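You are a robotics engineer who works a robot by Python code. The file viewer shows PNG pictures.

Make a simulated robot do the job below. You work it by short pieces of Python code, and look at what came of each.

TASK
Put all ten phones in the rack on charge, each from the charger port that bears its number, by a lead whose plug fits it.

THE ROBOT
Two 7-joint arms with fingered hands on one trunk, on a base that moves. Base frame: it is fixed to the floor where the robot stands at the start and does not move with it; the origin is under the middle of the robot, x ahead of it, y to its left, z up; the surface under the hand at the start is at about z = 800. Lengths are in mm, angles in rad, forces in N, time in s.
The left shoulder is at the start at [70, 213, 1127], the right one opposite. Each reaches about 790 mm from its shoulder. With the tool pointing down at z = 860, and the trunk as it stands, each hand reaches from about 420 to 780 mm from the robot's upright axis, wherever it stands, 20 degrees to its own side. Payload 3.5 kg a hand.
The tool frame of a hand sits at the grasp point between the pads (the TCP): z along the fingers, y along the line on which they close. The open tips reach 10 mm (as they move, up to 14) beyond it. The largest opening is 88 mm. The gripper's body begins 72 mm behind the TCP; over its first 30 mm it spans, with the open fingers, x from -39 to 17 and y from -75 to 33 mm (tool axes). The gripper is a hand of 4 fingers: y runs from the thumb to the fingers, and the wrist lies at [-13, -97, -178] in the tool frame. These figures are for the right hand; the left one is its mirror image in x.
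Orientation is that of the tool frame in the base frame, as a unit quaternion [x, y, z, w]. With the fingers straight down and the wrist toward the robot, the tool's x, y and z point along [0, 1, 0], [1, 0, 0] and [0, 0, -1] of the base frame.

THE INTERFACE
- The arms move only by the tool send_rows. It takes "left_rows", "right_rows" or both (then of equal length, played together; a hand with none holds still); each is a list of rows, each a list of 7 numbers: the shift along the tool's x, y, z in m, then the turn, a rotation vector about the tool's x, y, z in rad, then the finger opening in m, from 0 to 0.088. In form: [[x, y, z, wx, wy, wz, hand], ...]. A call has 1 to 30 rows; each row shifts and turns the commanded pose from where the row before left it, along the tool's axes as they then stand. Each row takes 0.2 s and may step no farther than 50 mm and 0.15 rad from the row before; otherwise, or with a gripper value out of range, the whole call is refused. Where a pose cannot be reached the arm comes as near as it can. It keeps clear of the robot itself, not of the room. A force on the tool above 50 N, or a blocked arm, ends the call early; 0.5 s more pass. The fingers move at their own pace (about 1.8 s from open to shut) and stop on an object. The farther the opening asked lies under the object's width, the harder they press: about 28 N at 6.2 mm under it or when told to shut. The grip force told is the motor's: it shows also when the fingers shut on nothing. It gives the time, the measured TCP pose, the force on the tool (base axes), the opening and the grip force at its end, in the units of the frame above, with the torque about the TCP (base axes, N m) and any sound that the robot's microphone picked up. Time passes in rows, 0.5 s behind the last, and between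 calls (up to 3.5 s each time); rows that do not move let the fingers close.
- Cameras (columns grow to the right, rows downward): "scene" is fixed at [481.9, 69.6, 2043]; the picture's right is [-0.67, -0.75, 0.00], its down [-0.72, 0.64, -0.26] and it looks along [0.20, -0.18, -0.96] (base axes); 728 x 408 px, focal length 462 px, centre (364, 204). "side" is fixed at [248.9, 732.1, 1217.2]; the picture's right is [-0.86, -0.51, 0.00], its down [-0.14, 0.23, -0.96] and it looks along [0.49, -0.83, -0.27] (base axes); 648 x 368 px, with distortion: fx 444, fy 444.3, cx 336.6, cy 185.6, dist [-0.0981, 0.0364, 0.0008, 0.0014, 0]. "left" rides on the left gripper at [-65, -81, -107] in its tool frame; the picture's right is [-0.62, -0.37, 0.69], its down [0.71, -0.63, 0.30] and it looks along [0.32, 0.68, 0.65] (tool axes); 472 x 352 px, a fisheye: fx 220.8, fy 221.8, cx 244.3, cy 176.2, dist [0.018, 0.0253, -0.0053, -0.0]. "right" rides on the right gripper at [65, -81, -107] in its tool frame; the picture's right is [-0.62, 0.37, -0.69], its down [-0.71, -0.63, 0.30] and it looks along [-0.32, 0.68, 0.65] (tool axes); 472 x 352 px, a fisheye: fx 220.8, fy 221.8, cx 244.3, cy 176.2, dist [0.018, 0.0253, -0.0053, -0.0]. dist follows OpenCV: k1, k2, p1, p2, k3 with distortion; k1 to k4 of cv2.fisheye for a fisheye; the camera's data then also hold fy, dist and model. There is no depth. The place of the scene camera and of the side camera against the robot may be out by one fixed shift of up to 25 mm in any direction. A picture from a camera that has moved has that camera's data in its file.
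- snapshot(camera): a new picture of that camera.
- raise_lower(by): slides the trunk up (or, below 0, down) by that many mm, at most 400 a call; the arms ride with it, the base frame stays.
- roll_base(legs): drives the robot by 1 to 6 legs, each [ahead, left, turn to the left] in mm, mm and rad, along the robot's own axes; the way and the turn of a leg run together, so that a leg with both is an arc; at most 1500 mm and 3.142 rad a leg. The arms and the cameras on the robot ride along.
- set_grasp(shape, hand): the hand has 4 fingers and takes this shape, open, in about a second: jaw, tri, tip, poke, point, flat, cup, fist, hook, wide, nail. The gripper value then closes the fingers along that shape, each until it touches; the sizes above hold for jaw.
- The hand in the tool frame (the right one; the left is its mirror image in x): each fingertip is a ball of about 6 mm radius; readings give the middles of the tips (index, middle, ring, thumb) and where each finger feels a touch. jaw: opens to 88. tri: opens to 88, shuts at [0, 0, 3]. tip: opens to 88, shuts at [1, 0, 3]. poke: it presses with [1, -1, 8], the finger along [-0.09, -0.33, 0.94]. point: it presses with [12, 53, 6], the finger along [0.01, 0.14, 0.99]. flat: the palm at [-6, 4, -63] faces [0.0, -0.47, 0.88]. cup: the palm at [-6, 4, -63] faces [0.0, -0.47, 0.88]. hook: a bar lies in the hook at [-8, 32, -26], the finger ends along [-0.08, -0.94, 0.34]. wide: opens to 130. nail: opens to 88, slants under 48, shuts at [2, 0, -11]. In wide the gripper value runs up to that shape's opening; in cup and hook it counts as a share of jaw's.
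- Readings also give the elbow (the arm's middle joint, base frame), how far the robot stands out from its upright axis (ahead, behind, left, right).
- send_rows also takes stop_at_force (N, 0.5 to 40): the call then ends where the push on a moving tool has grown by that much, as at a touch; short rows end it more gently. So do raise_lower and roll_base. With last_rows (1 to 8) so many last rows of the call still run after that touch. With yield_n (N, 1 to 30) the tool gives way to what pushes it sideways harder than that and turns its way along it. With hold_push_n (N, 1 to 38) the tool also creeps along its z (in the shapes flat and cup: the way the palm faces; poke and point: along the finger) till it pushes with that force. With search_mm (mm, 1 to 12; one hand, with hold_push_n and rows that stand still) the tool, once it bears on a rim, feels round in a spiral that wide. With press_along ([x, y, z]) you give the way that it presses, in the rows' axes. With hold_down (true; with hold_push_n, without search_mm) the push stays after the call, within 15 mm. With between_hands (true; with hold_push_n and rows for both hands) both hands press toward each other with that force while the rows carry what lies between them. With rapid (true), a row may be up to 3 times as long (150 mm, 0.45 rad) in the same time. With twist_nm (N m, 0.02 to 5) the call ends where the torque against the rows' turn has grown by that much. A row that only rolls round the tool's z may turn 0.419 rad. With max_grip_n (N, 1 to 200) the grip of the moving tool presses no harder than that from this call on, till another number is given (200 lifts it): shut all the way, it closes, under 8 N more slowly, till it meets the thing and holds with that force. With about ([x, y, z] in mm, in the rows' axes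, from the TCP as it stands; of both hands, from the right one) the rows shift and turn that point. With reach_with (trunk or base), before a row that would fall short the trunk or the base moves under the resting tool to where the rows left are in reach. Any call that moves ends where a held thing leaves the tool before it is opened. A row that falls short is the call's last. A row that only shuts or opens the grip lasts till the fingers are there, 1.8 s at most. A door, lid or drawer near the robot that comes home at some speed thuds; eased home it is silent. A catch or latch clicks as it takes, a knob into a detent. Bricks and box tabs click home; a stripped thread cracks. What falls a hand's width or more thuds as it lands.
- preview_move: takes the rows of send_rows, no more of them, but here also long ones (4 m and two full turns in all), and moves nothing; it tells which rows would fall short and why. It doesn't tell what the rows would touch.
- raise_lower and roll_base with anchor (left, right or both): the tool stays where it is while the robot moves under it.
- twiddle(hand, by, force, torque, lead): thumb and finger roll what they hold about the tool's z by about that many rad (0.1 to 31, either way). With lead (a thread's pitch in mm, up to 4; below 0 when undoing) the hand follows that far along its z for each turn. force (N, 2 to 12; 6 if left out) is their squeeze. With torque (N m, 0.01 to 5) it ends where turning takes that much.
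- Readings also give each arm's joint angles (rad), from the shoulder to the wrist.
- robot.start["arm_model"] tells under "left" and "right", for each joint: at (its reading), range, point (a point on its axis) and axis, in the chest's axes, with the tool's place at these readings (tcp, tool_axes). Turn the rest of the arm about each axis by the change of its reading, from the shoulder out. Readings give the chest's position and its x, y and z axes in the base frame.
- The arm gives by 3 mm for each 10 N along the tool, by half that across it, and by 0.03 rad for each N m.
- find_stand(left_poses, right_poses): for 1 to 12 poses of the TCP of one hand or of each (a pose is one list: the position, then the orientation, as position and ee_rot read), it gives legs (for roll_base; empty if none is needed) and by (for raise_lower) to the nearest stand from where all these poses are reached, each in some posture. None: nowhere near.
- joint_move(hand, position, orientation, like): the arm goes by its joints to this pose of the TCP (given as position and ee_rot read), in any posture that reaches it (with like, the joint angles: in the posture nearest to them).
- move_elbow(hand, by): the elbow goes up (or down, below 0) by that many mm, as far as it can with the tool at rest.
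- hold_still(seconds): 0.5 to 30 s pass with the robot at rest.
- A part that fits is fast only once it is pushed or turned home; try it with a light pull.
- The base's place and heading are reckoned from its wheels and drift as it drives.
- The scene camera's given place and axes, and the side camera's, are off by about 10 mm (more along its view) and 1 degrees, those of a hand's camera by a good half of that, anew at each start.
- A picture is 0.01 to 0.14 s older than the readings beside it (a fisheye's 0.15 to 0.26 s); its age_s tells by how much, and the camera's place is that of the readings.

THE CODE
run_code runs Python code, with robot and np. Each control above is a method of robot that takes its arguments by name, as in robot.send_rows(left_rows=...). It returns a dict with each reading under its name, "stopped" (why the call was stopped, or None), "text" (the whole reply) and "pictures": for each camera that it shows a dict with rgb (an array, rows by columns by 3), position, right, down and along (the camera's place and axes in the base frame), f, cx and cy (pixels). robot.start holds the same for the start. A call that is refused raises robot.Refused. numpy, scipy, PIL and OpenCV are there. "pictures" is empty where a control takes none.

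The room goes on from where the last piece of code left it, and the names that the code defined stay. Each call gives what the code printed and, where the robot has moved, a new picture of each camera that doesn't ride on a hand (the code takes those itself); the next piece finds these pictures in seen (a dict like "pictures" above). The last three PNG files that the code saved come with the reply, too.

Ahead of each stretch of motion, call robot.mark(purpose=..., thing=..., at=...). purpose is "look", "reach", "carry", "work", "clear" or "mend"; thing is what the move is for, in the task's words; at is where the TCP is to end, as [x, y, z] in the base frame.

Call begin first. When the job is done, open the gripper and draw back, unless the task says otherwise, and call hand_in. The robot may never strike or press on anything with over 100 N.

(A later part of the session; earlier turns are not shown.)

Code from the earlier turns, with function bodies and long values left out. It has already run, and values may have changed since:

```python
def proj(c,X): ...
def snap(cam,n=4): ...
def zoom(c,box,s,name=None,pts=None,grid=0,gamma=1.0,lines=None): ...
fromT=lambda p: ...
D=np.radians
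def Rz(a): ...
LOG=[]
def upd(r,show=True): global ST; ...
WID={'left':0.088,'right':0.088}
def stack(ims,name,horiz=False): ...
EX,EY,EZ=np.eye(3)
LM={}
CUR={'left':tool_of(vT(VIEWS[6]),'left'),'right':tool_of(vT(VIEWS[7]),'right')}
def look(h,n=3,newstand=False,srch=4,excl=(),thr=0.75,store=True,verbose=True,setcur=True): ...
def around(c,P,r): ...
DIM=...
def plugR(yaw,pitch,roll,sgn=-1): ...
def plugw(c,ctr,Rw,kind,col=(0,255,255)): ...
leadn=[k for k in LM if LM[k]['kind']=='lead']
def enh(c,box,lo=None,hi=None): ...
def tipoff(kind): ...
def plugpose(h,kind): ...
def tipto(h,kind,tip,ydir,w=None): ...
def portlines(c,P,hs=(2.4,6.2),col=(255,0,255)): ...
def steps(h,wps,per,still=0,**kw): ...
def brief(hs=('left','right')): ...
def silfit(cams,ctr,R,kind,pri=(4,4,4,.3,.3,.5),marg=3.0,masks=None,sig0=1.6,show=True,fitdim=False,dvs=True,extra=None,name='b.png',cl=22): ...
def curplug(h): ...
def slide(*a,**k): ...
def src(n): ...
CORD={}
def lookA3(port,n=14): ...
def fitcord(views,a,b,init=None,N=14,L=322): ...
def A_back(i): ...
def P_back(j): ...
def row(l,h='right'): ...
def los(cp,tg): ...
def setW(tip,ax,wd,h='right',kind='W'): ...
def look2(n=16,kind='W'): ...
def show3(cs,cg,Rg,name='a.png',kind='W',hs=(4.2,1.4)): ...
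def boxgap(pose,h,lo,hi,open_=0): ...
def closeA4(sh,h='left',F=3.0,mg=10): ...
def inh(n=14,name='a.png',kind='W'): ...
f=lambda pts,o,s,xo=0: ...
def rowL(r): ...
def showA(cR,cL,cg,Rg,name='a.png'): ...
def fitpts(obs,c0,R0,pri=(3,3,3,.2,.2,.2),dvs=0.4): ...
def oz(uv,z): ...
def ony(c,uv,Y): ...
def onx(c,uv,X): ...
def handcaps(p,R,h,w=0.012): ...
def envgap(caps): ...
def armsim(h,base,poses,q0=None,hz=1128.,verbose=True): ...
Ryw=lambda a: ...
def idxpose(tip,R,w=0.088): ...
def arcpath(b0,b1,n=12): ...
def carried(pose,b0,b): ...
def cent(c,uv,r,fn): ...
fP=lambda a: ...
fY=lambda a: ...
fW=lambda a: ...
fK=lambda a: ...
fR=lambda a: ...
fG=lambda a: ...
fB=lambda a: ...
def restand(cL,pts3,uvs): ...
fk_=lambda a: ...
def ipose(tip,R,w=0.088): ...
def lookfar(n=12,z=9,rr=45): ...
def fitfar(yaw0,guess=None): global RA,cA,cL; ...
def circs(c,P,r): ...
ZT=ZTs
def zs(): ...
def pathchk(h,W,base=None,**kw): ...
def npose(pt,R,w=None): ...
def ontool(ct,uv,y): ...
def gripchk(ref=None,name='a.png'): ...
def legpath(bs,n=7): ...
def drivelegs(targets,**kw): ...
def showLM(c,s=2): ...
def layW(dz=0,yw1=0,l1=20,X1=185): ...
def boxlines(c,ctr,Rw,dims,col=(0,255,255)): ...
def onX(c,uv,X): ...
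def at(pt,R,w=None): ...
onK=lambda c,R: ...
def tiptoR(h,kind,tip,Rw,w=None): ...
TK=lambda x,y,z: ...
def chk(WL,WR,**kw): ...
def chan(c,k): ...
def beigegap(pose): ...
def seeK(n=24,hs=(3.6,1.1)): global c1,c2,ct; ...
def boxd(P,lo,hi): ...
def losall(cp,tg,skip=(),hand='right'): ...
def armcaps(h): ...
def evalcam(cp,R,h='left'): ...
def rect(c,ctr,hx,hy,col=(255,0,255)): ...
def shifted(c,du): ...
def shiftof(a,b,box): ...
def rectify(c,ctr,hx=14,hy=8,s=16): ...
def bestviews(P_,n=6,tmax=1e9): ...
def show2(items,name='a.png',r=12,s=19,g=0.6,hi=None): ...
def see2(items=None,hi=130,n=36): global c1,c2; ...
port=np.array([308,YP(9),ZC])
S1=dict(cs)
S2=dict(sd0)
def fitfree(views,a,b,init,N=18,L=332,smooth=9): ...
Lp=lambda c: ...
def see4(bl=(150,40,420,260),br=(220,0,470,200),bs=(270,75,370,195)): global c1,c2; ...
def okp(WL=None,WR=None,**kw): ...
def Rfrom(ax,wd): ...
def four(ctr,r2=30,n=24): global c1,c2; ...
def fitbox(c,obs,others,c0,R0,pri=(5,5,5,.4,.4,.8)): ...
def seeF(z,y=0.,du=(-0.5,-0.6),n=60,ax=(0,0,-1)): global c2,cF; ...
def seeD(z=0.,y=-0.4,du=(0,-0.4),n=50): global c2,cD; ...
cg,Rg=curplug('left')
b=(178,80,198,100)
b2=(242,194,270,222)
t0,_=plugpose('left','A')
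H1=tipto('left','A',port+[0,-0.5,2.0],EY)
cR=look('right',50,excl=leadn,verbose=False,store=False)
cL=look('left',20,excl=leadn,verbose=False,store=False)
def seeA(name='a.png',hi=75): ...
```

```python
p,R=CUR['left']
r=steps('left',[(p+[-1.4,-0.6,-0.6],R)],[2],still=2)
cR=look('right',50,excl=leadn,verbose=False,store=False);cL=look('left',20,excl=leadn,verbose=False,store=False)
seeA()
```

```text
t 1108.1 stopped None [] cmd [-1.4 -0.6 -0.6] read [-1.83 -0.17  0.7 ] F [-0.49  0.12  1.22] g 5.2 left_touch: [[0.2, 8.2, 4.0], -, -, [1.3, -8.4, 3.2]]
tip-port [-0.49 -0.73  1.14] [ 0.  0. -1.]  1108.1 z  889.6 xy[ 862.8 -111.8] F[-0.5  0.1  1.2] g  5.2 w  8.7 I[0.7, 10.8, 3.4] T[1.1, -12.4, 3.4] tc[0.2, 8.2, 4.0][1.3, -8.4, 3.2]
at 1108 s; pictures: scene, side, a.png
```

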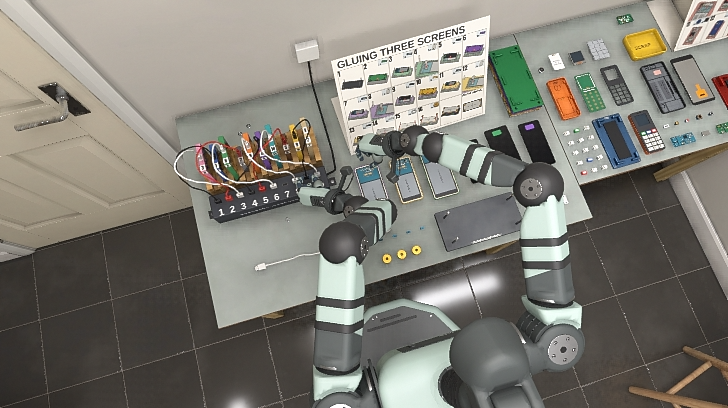

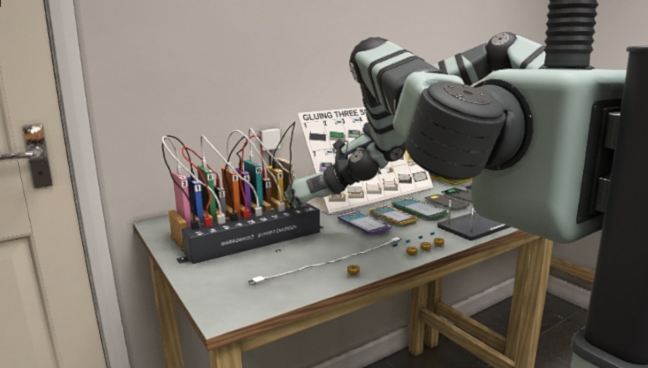

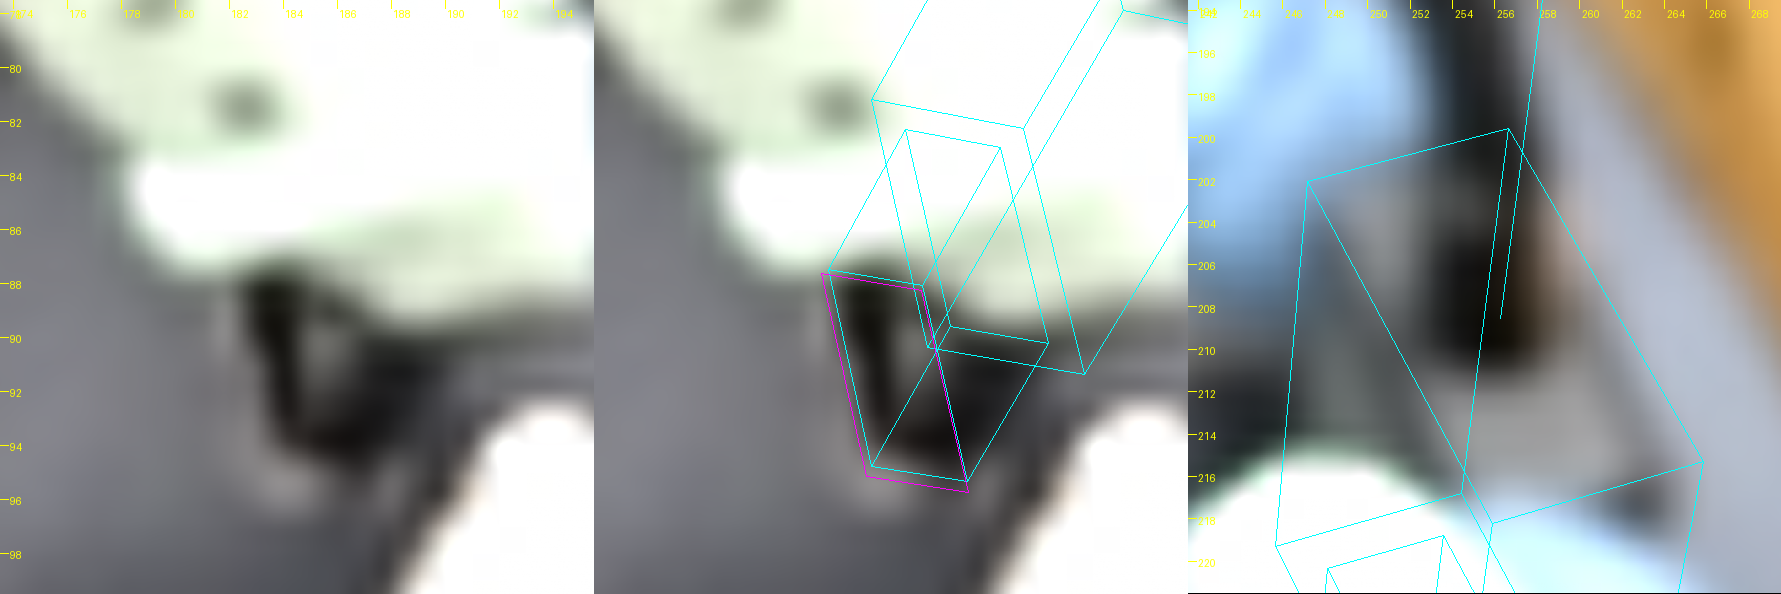

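```python
t0,_=plugpose('left','A')
setW(port+[1.2,1.2,-0.3],(0.05,0.02,-1),Rz(D(-2))@EY,'left','A')
H1=tipto('left','A',port+[0,0,1.6],EY);p,R=CUR['left']
r=steps('left',[(p+[0,0,1.6],R),H1[:2]],[1,2],still=2)
cR=look('right',50,excl=leadn,verbose=False,store=False);cL=look('left',20,excl=leadn,verbose=False,store=False)
seeA()
```

```text
t 1109.2 stopped None [] cmd [ 0.17 -0.85  2.22] read [-0.16 -1.21  0.8 ] F [-0.19  0.39 -0.28] g 4.9 left_touch: [[0.5, 7.8, 4.0], -, -, [0.7, -7.8, 2.7]]
tip-port [0.14 0.47 0.64] [-0.  0. -1.]  1109.2 z  890.4 xy[ 862.1 -112.8] F[-0.2  0.4 -0.3] g  4.9 w  8.6 I[0.7, 10.8, 3.4] T[1.5, -12.8, 2.7] tc[0.5, 7.8, 4.0][0.7, -7.8, 2.7]
at 1109 s; pictures: scene, side, a.png
```

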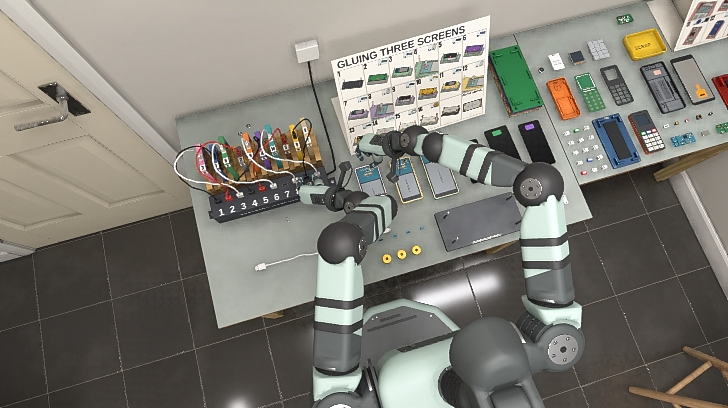

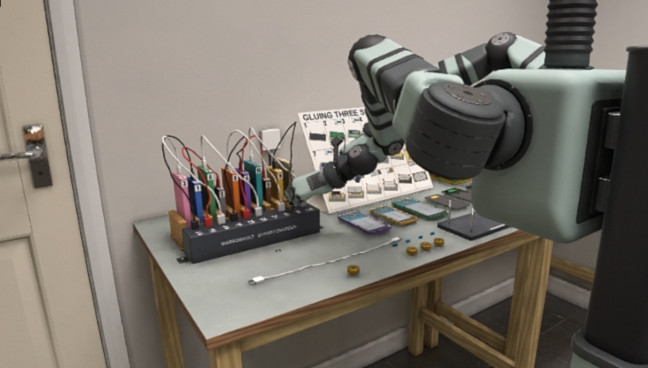

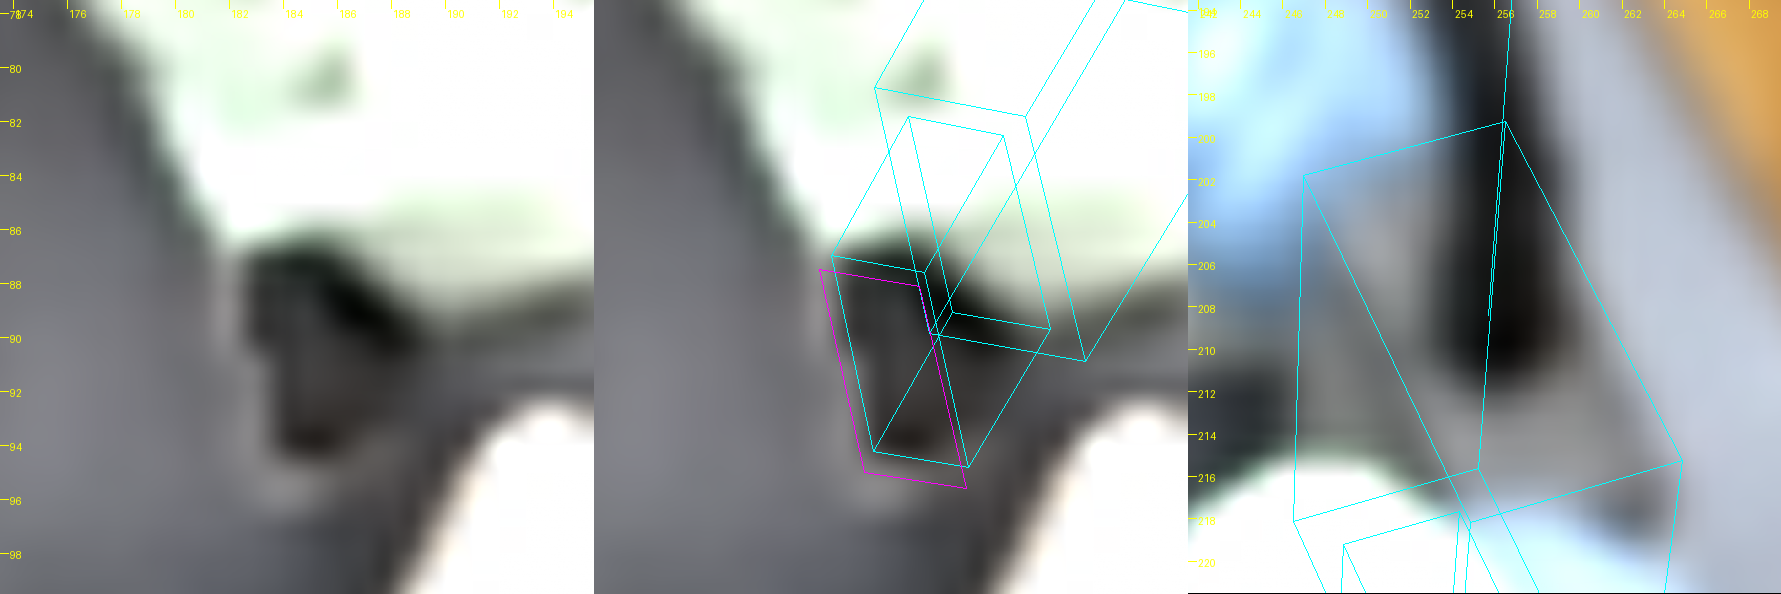

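```python
p,R=CUR['left']
robot.mark(purpose='work',thing='large plug of the black lead into port 9',at=fromT(p+[0,0,-11]).tolist())
r=steps('left',[(p+[0.1,-0.7,-0.2],R),(p+[0.1,-0.7,-5],R)],[2,4],still=0,stop_at_force=3)
cR=look('right',40,excl=leadn,verbose=False,store=False);cL=look('left',20,excl=leadn,verbose=False,store=False)
seeA()
```

```text
t 1111.4 stopped stopped in row 6 (left hand): the force  [] cmd [ 0.1 -0.7 -5. ] read [ 0.73 -0.75 -1.8 ] F [-0.72  0.3   0.6 ] g 8.9 left_touch: [[0.0, 8.1, 3.8], -, -, [0.8, -8.3, 2.7]]
tip-port [ 0.52 -1.18 -0.94] [-0.  0. -1.]  1111.4 z  888.6 xy[ 862.4 -113.8] F[-0.7  0.3  0.6] g  8.9 w  7.7 I[0.7, 10.8, 3.4] T[1.5, -11.7, 2.3] tc[0.0, 8.1, 3.8][0.8, -8.3, 2.7]
at 1111 s; pictures: scene, side, a.png
```

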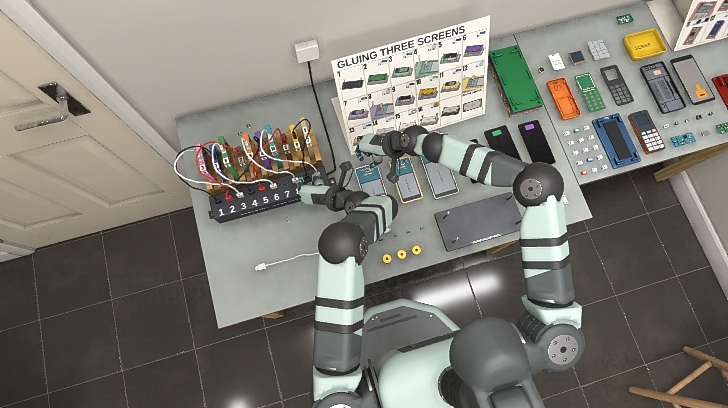

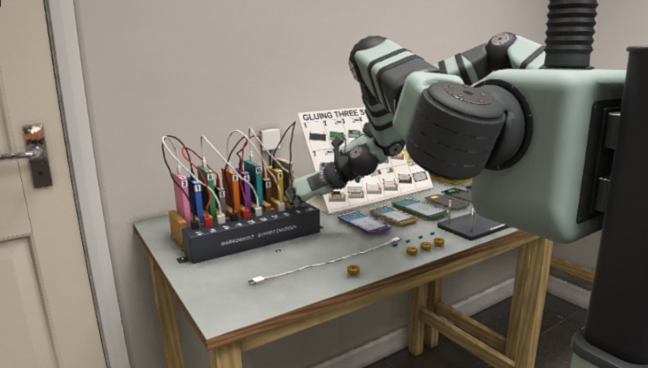

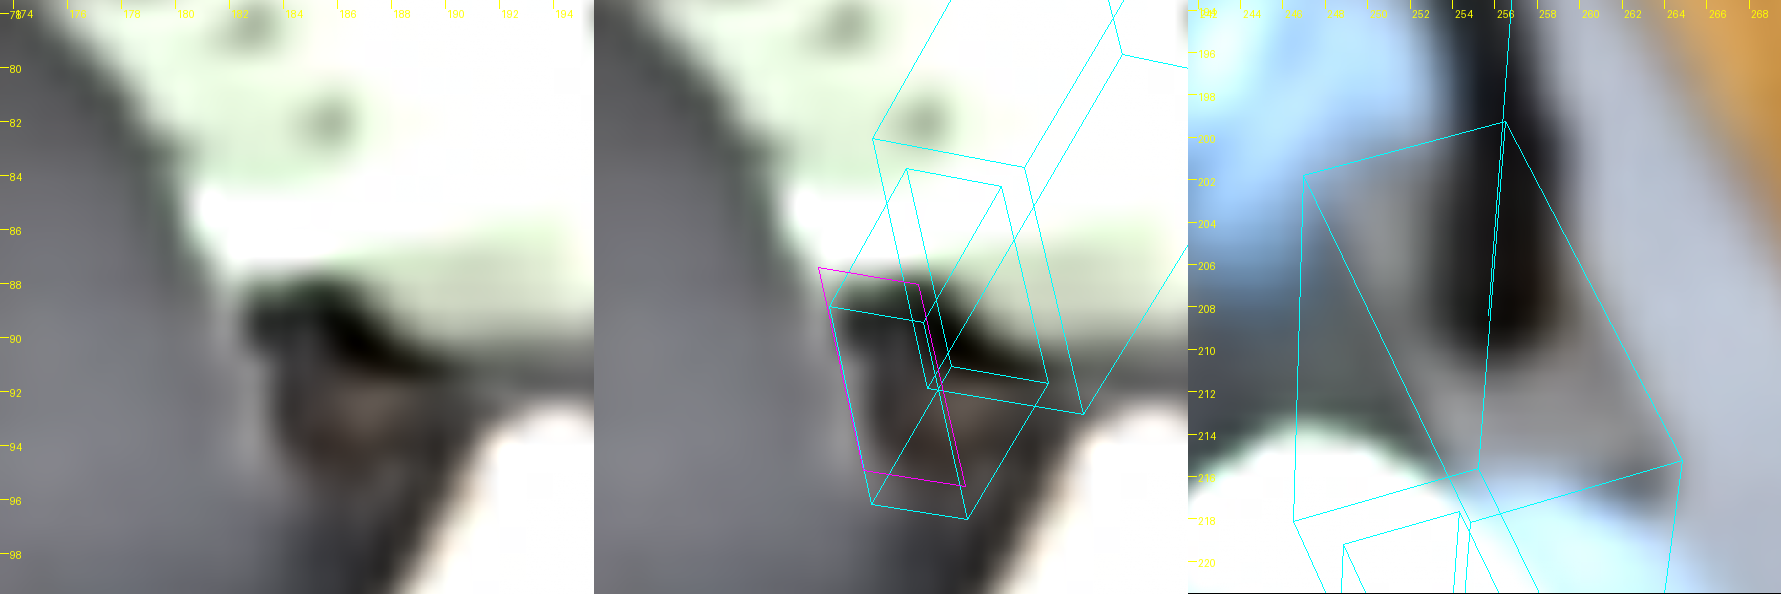

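```python
r=slide('left',6.5,[0,0,0],n=2,still=5,max_grip_n=10)
cR=look('right',40,excl=leadn,verbose=False,store=False);cL=look('left',20,excl=leadn,verbose=False,store=False)
seeA()
```

```text
t 1112.9 stopped: None []
  left T [ 302.5 -323.5  884.7] F [-0.8  0.5  3.8] w 9.3 g 10.4 q [ 1.94 -0.26  0.51  1.48  1.28  0.17  2.01]  [[-1.2, 8.1, 4.1], -, -, [0.3, -8.0, 2.3]]
moved [-0.57 -0.41 -3.9 ] meanF [-0.8   0.47  3.85]
tip-port [ 0.01 -0.66 -3.78] [ 0.  0. -1.]  1112.9 z  884.7 xy[ 861.7 -113.9] F[-0.8  0.5  3.8] g 10.4 w  9.3 I[-1.9, 10.9, 4.3] T[-0.8, -12.8, 2.2] tc[-1.2, 8.1, 4.1][0.3, -8.0, 2.3]
at 1113 s; pictures: scene, side, a.png
```

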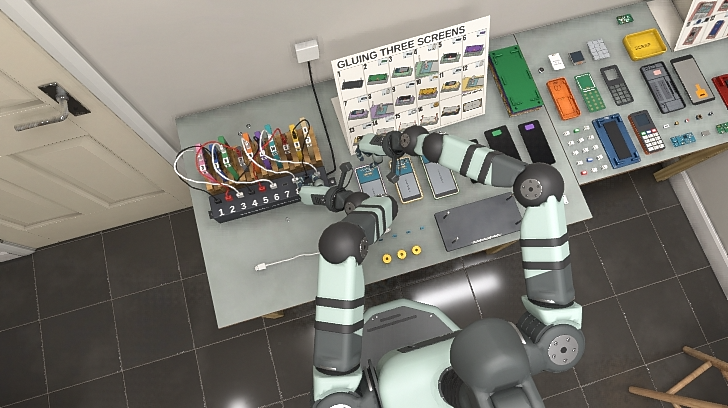

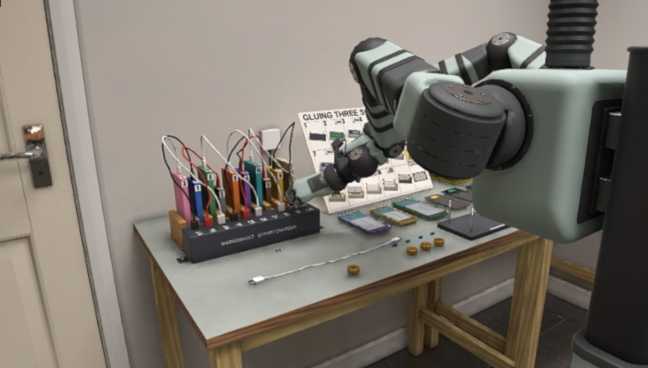

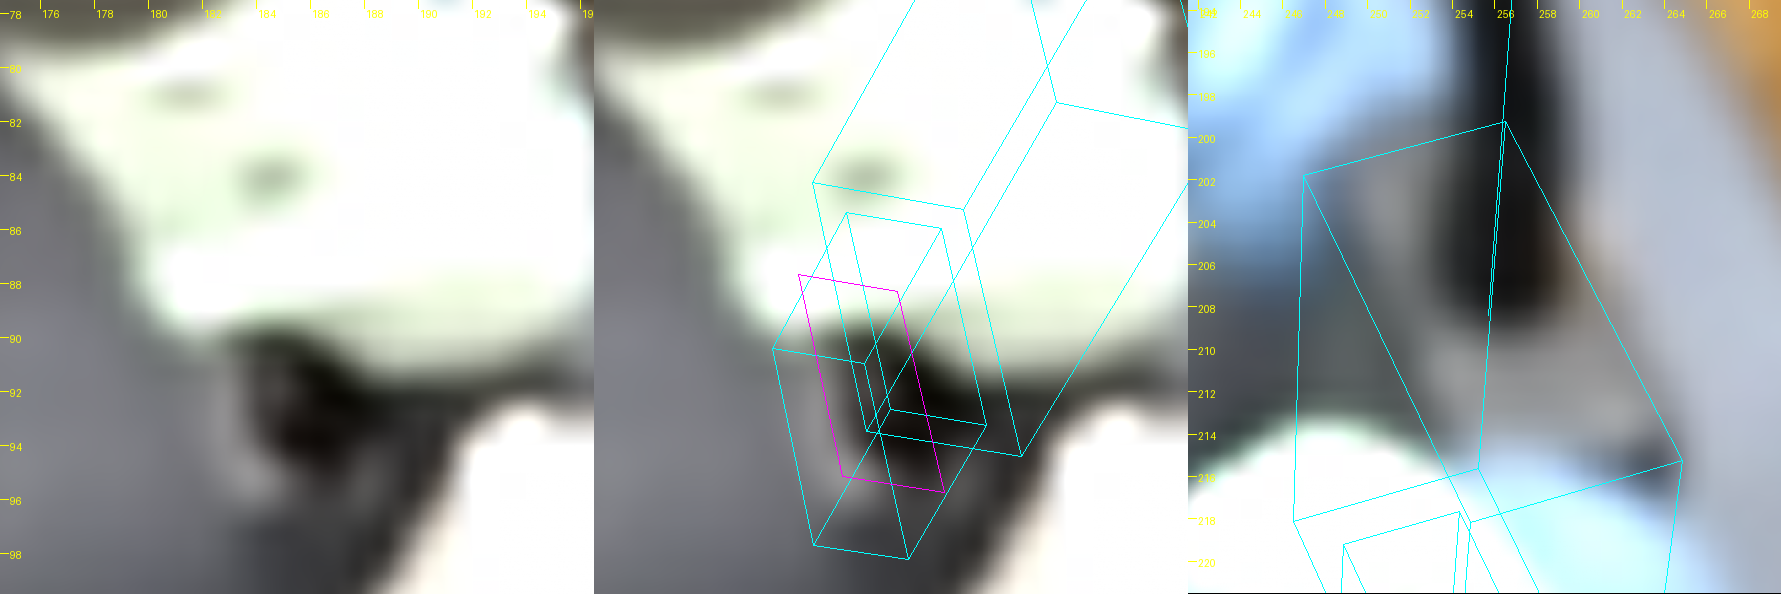

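```python
r=slide('left',11,[0,0,0],n=2,still=6,max_grip_n=21)
cR=look('right',30,excl=leadn,verbose=False,store=False);cL=look('left',20,excl=leadn,verbose=False,store=False)
seeA()
```

```text
t 1114.9 stopped: None []
  left T [ 302.3 -323.3  882. ] F [-1.3  0.4  8.8] w 7.8 g 21.3 q [ 1.93 -0.26  0.51  1.47  1.28  0.17  2.01]  [[-1.1, 9.4, 3.4], -, -, [0.2, -6.5, 2.2]]
moved [-0.23  0.22 -2.7 ] meanF [-1.28  0.44  8.77]
tip-port [ 0.06 -0.67 -7.04] [ 0.  0. -1.]  1114.9 z  882.0 xy[ 861.6 -113.6] F[-1.3  0.4  8.8] g 21.3 w  7.8 I[-0.8, 11.2, 3.9] T[-0.9, -10.9, 1.5] tc[-1.1, 9.4, 3.4][0.2, -6.5, 2.2]
at 1115 s; pictures: scene, side, a.png
```

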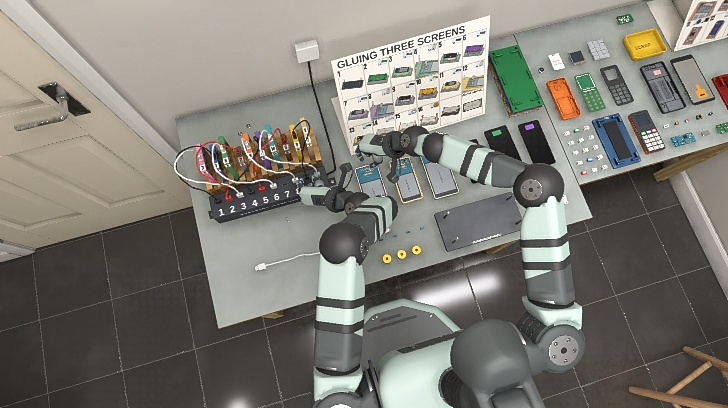

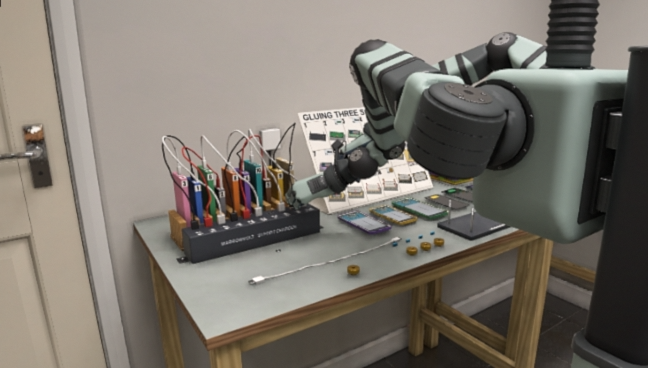

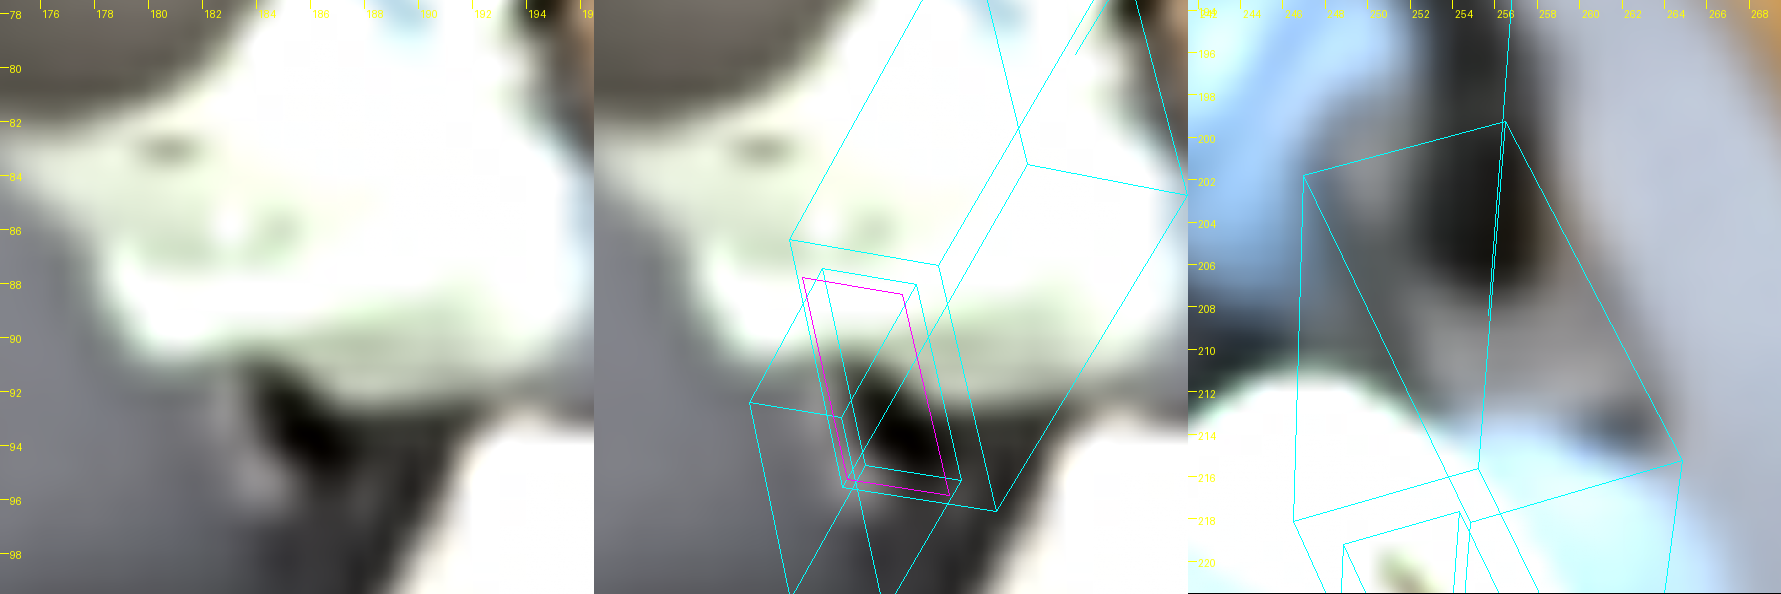

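```python
r=slide('left',16,[-0.3,0,0],n=2,still=8,max_grip_n=27)
cR=look('right',30,excl=leadn,verbose=False,store=False);cL=look('left',20,excl=leadn,verbose=False,store=False)
seeA()
```

```text
t 1117.3 stopped: None ['heard: snap']
  left T [ 302.9 -323.9  877.2] F [-1.6  0.9 13.3] w 7.6 g 26.7 q [ 1.91 -0.26  0.49  1.45  1.28  0.18  2.02]  [[-1.0, 8.8, 3.4], -, -, [-1.4, -7.6, 1.7]]
moved [ 0.64 -0.57 -4.8 ] meanF [-1.6   0.89 13.32]
tip-port [ -0.26  -0.37 -13.1 ] [ 0.01  0.   -1.  ]  1117.3 z  877.2 xy[ 861.9 -114.4] F[-1.6  0.9 13.3] g 26.7 w  7.6 I[-1.5, 10.1, 4.4] T[-1.1, -10.0, 1.7] tc[-1.0, 8.8, 3.4][-1.4, -7.6, 1.7]
at 1117 s; pictures: scene, side, a.png
```

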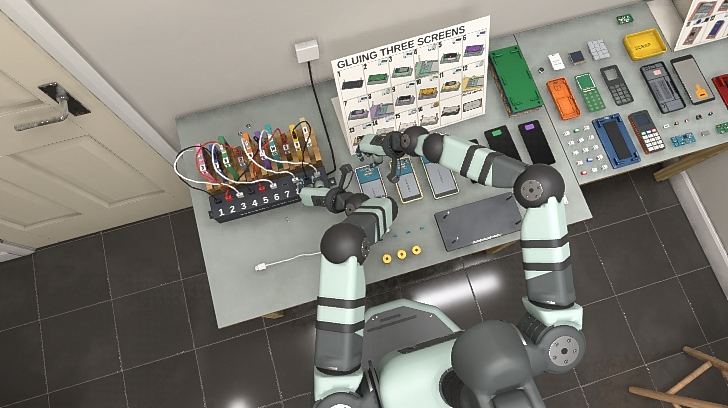

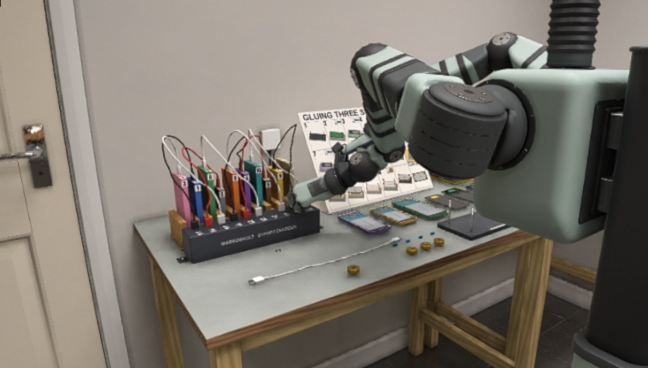

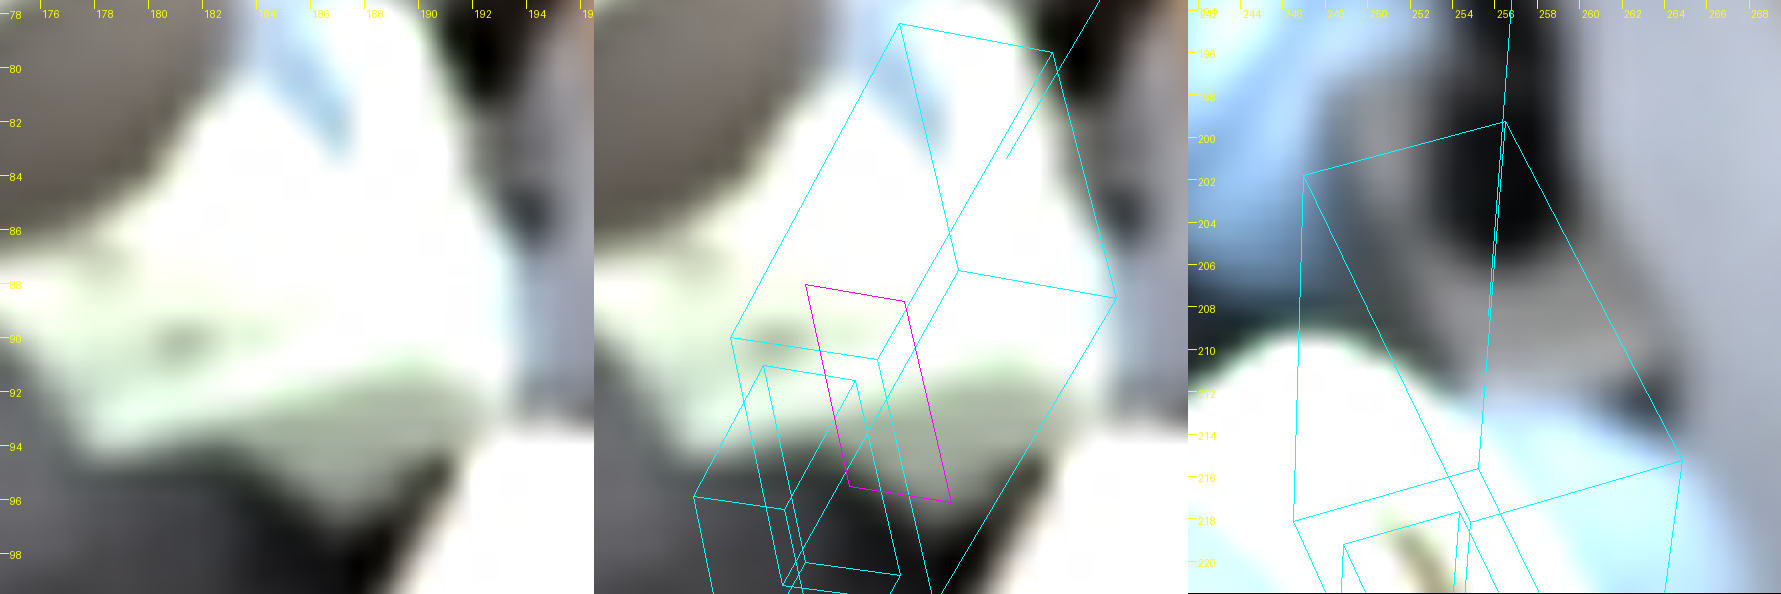

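```python
p,R=CUR['left']
robot.mark(purpose='clear',thing='large plug of the black lead, seated in port 9',at=fromT(p+[0,0,2]-R[:,2]*45).tolist())
d=R.T@np.array([0,0,9.])/1000
r=robot.send_rows(left_rows=[[*map(float,d*0.7),0,0,0,0.0],[*map(float,d*0.3),0,0,0,0.0115],[0,0,0,0,0,0,0.016]]);upd(r,False);WID['left']=0.016;CUR['left']=(p+[0,0,2.0],R);brief(['left']);print(row(LOG[-1],'left'))
p,R=CUR['left']
r=steps('left',[(p-R[:,2]*42,R)],[8],stop_at_force=3)
cL=look('left',20,excl=leadn,verbose=False,store=False);cR=look('right',20,excl=leadn,verbose=False,store=False)
b=(0,0,472,352);stack([zoom(cL,b,2,grid=20),zoom(cR,b,2,grid=20)],'c.png',True)
S1['rgb']=snap('scene',20)['rgb'];S2['rgb']=snap('side',20)['rgb']
stack([zoom(S1,(260,95,350,195),8,grid=10),zoom(S2,(240,105,330,220),7,grid=10)],'b.png',True)
```

```text
t 1118.8 stopped: None []
  left T [ 302.9 -322.9  876.5] F [0.9 0.6 0.1] w 17.8 g 15.2 q [ 1.92 -0.26  0.5   1.47  1.28  0.17  2.01]  [[-0.5, 9.1, 2.9], -, -, [-0.8, -8.1, 2.3]]
 1118.8 z  876.5 xy[ 862.3 -113.5] F[0.9 0.6 0.1] g 15.2 w 17.8 I[-0.7, 12.8, 3.3] T[-0.9, -13.5, 2.7] tc[-0.5, 9.1, 2.9][-0.8, -8.1, 2.3]
t 1120.2 stopped stopped in row 4 (left hand): the held t [] cmd [-31.87  -1.35  27.32] read [-9.41 -1.42  8.5 ] F [-0.62 -0.32 -0.3 ] g 0.0 None
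at 1120 s; pictures: scene, side, c.png, b.png
```

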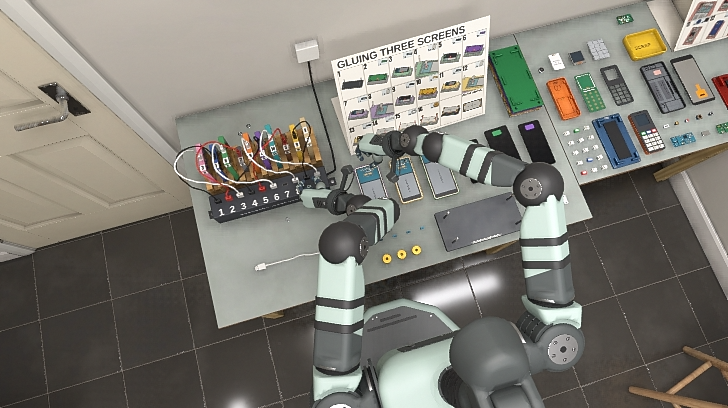

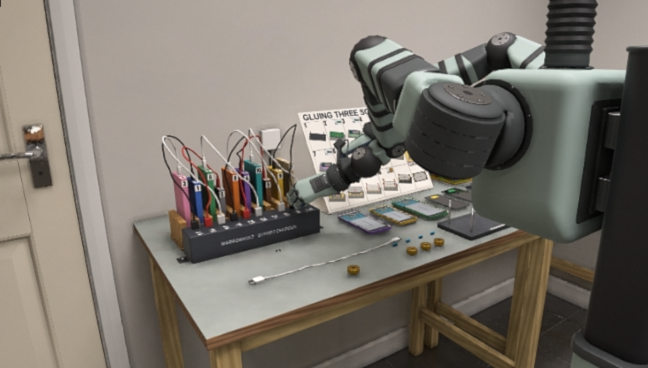

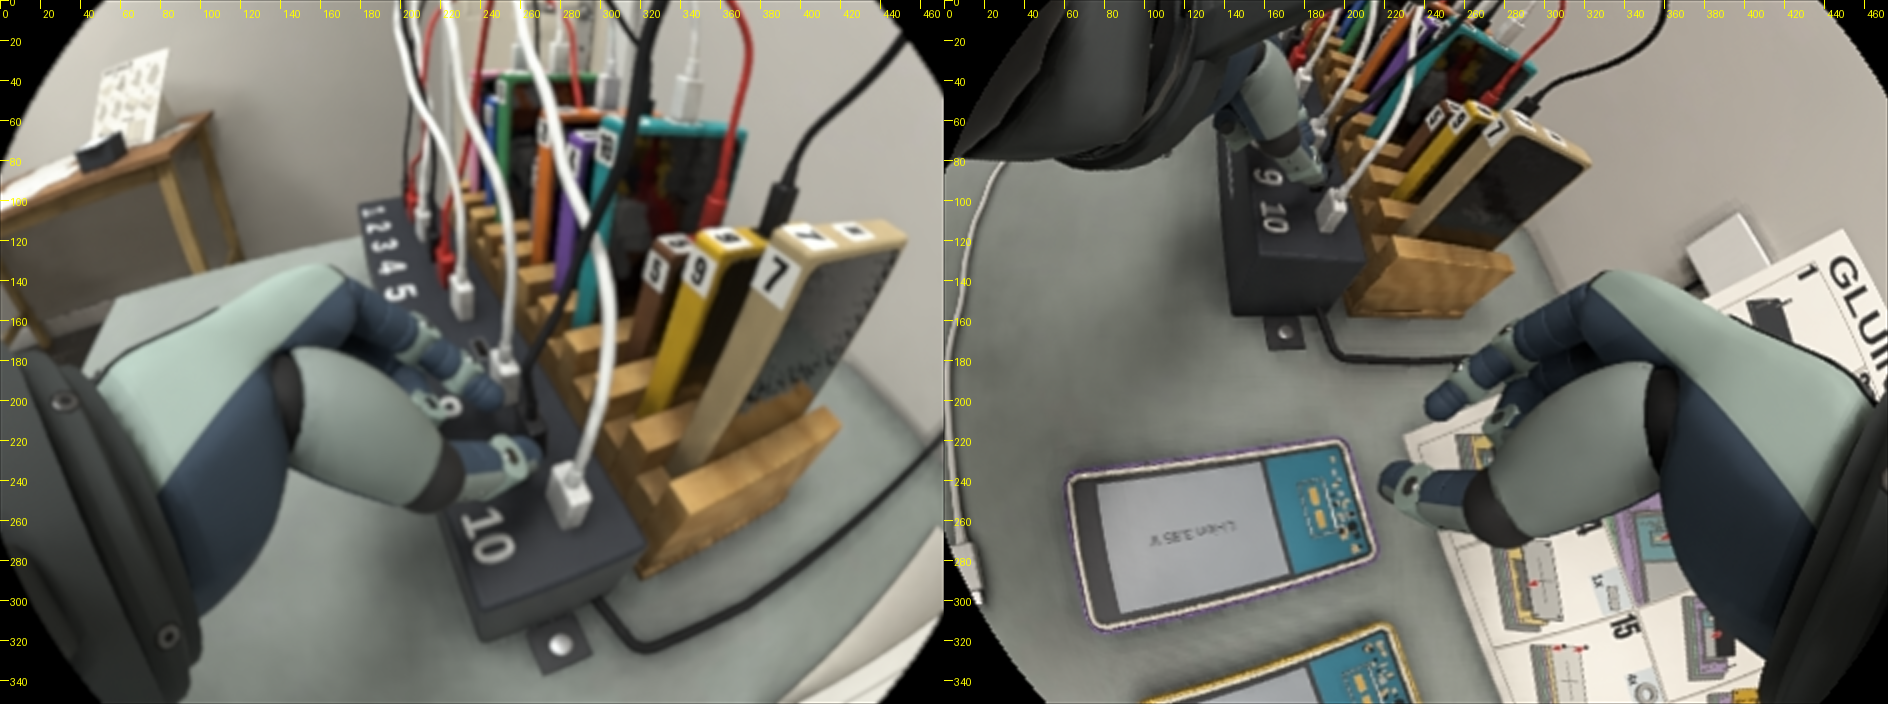

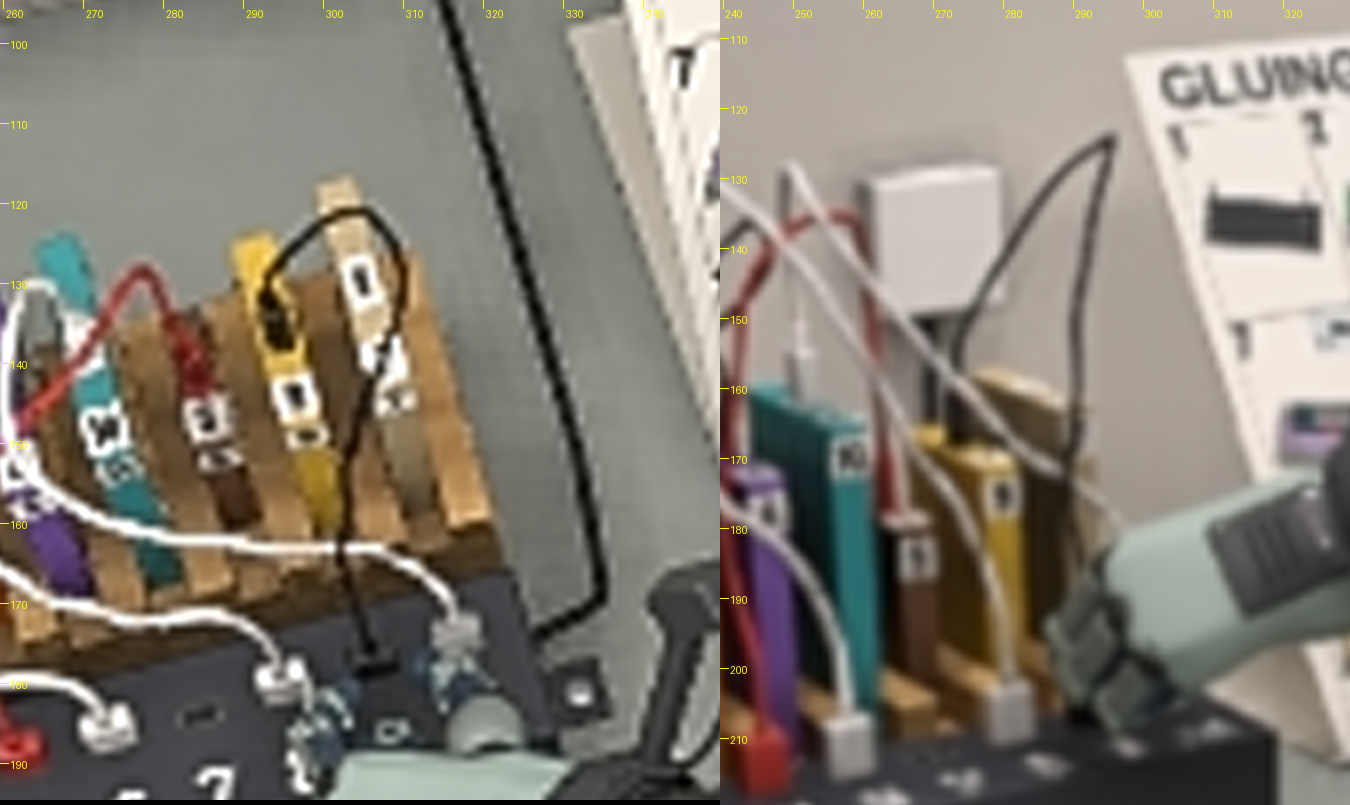

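```python
vL=[(266,195),(266,178),(280,146),(296,110),(314,75),(321,40),(327,3),(397,82),(405,63),(430,43),(452,22)]
vR=[(193,72),(199,58),(215,42),(235,28),(255,14),(275,1),(300,45),(312,37),(335,31),(350,21),(360,3)]
vS=[(305.5,173),(302.3,163),(303,152),(306,142),(309.5,133),(310,126),(305.5,121),(300,122),(295,126.5),(292.7,131)]
vD=[(290.5,185),(289.5,172),(290.5,160),(290.5,148),(292,136),(295.5,124),(289,128),(281,139),(274.5,150),(273,156)]
CORD[9]=fitcord([(cL,vL,2),(cR,vR,2),(S1,vS,0.8),(S2,vD,0.8)],A_back(9),P_back(9),L=332,N=16);print(CORD[9][::8].round())
stack([zoom(S1,(260,95,350,195),6,lines=[proj(S1,CORD[9])]),zoom(S2,(240,105,330,220),5.2,lines=[proj(S2,CORD[9])])],'b.png',True)
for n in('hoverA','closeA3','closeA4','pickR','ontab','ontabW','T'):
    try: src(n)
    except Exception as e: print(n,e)
print([k for k in LM if LM[k]['kind']=='lead'],leadn)
```

```text
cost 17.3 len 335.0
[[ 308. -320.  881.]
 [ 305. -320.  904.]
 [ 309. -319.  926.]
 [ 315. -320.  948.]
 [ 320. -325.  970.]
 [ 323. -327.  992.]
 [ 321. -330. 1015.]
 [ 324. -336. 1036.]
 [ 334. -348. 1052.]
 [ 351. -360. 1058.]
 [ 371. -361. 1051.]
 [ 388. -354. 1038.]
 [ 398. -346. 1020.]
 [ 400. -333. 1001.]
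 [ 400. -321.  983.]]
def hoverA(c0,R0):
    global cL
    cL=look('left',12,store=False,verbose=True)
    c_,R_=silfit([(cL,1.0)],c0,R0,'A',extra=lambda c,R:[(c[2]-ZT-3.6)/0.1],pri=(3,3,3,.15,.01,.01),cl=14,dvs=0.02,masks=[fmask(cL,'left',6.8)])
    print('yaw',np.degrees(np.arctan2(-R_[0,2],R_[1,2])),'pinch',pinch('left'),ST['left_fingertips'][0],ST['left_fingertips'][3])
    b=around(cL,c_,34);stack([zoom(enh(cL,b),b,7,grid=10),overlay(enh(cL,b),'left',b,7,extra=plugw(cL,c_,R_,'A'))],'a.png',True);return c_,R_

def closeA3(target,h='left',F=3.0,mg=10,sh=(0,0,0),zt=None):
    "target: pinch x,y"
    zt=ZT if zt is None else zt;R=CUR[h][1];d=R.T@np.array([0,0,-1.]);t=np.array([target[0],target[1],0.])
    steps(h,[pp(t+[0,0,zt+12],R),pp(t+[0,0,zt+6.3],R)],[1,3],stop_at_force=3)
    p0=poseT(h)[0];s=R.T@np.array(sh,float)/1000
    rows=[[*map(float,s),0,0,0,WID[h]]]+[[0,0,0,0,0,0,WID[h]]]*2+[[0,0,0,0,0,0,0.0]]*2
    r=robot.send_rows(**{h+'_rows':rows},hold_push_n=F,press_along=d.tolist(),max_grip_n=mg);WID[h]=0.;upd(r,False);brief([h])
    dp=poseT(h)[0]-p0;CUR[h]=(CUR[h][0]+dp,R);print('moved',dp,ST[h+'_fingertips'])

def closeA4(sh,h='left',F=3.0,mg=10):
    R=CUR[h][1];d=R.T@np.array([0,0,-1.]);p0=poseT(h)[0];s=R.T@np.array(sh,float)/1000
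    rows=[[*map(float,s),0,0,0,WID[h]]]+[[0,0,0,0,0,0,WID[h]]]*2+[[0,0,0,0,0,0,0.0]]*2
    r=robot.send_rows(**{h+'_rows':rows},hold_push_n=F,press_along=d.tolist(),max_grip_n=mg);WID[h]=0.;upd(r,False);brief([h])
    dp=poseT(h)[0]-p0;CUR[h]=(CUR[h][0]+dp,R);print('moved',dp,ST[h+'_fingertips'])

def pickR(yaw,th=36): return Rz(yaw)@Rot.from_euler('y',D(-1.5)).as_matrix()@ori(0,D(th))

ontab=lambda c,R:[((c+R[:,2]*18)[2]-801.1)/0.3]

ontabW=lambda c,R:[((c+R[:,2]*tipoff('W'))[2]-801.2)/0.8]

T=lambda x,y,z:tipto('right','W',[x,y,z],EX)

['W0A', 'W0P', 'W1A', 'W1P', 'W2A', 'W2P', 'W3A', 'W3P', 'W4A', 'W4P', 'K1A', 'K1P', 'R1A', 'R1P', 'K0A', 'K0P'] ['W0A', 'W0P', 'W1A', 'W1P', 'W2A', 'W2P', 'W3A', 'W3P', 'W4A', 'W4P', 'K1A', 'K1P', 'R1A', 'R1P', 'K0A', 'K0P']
at 1120 s; pictures: b.png
```

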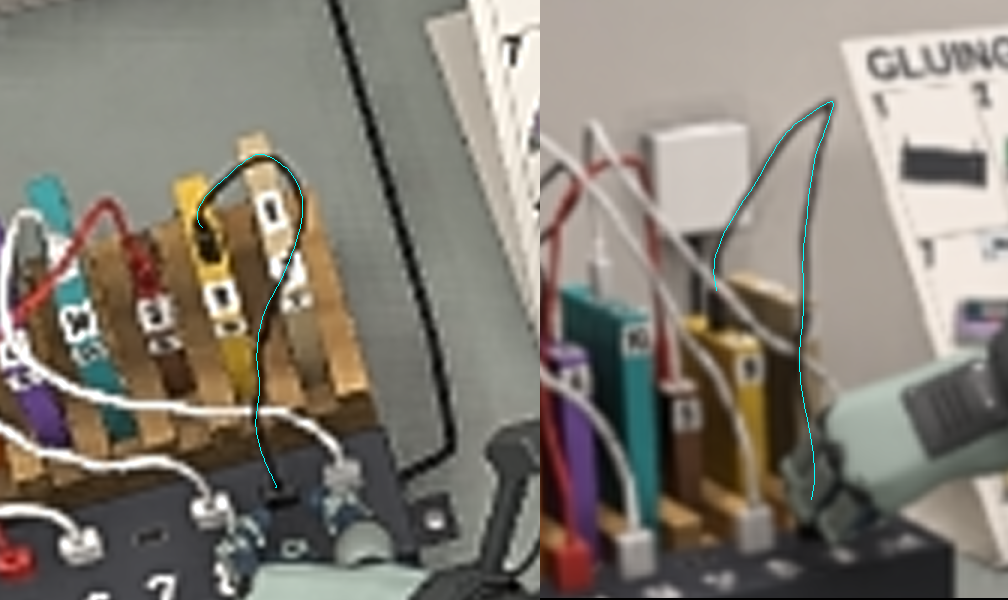

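```python
print(LM['W4A']['X'],LM['W4P']['X'])
S1['rgb']=snap('scene',30)['rgb'];S2['rgb']=snap('side',30)['rgb']
cA0=np.array([120,-140.6,ZT+3.6])
cA,RA=silfit([(S1,1.0),(S2,1.0)],cA0,plugR(0,0,0,1),'A',extra=lambda c,R:[(c[2]-ZT-3.6)/0.1],pri=(4,4,4,.3,.01,.01),cl=14,dvs=0.3)
yawA=np.arctan2(-RA[0,2],RA[1,2]);print(np.degrees(yawA))
zoom(S1,(240,215,400,290),8,'c.png',grid=10)
```

```text
[ 118.97 -140.62  806.69] [ 120.92 -489.08  807.1 ]
ctr [ 119.37 -141.12  804.19] axis [-0.03  1.    0.  ] width dir [1.   0.03 0.01] 
 q [-0.01 -0.63 -0.52] [ 1.63  0.08 -0.51] sd [0.1  0.69 0.57] [1.45 0.51 0.53] dim [ 7.2 15.1 19.2] px [-0.16  0.13  0.07 -0.16] cost 94.4
1.6343860521889837
at 1120 s; pictures: b.png, c.png
```

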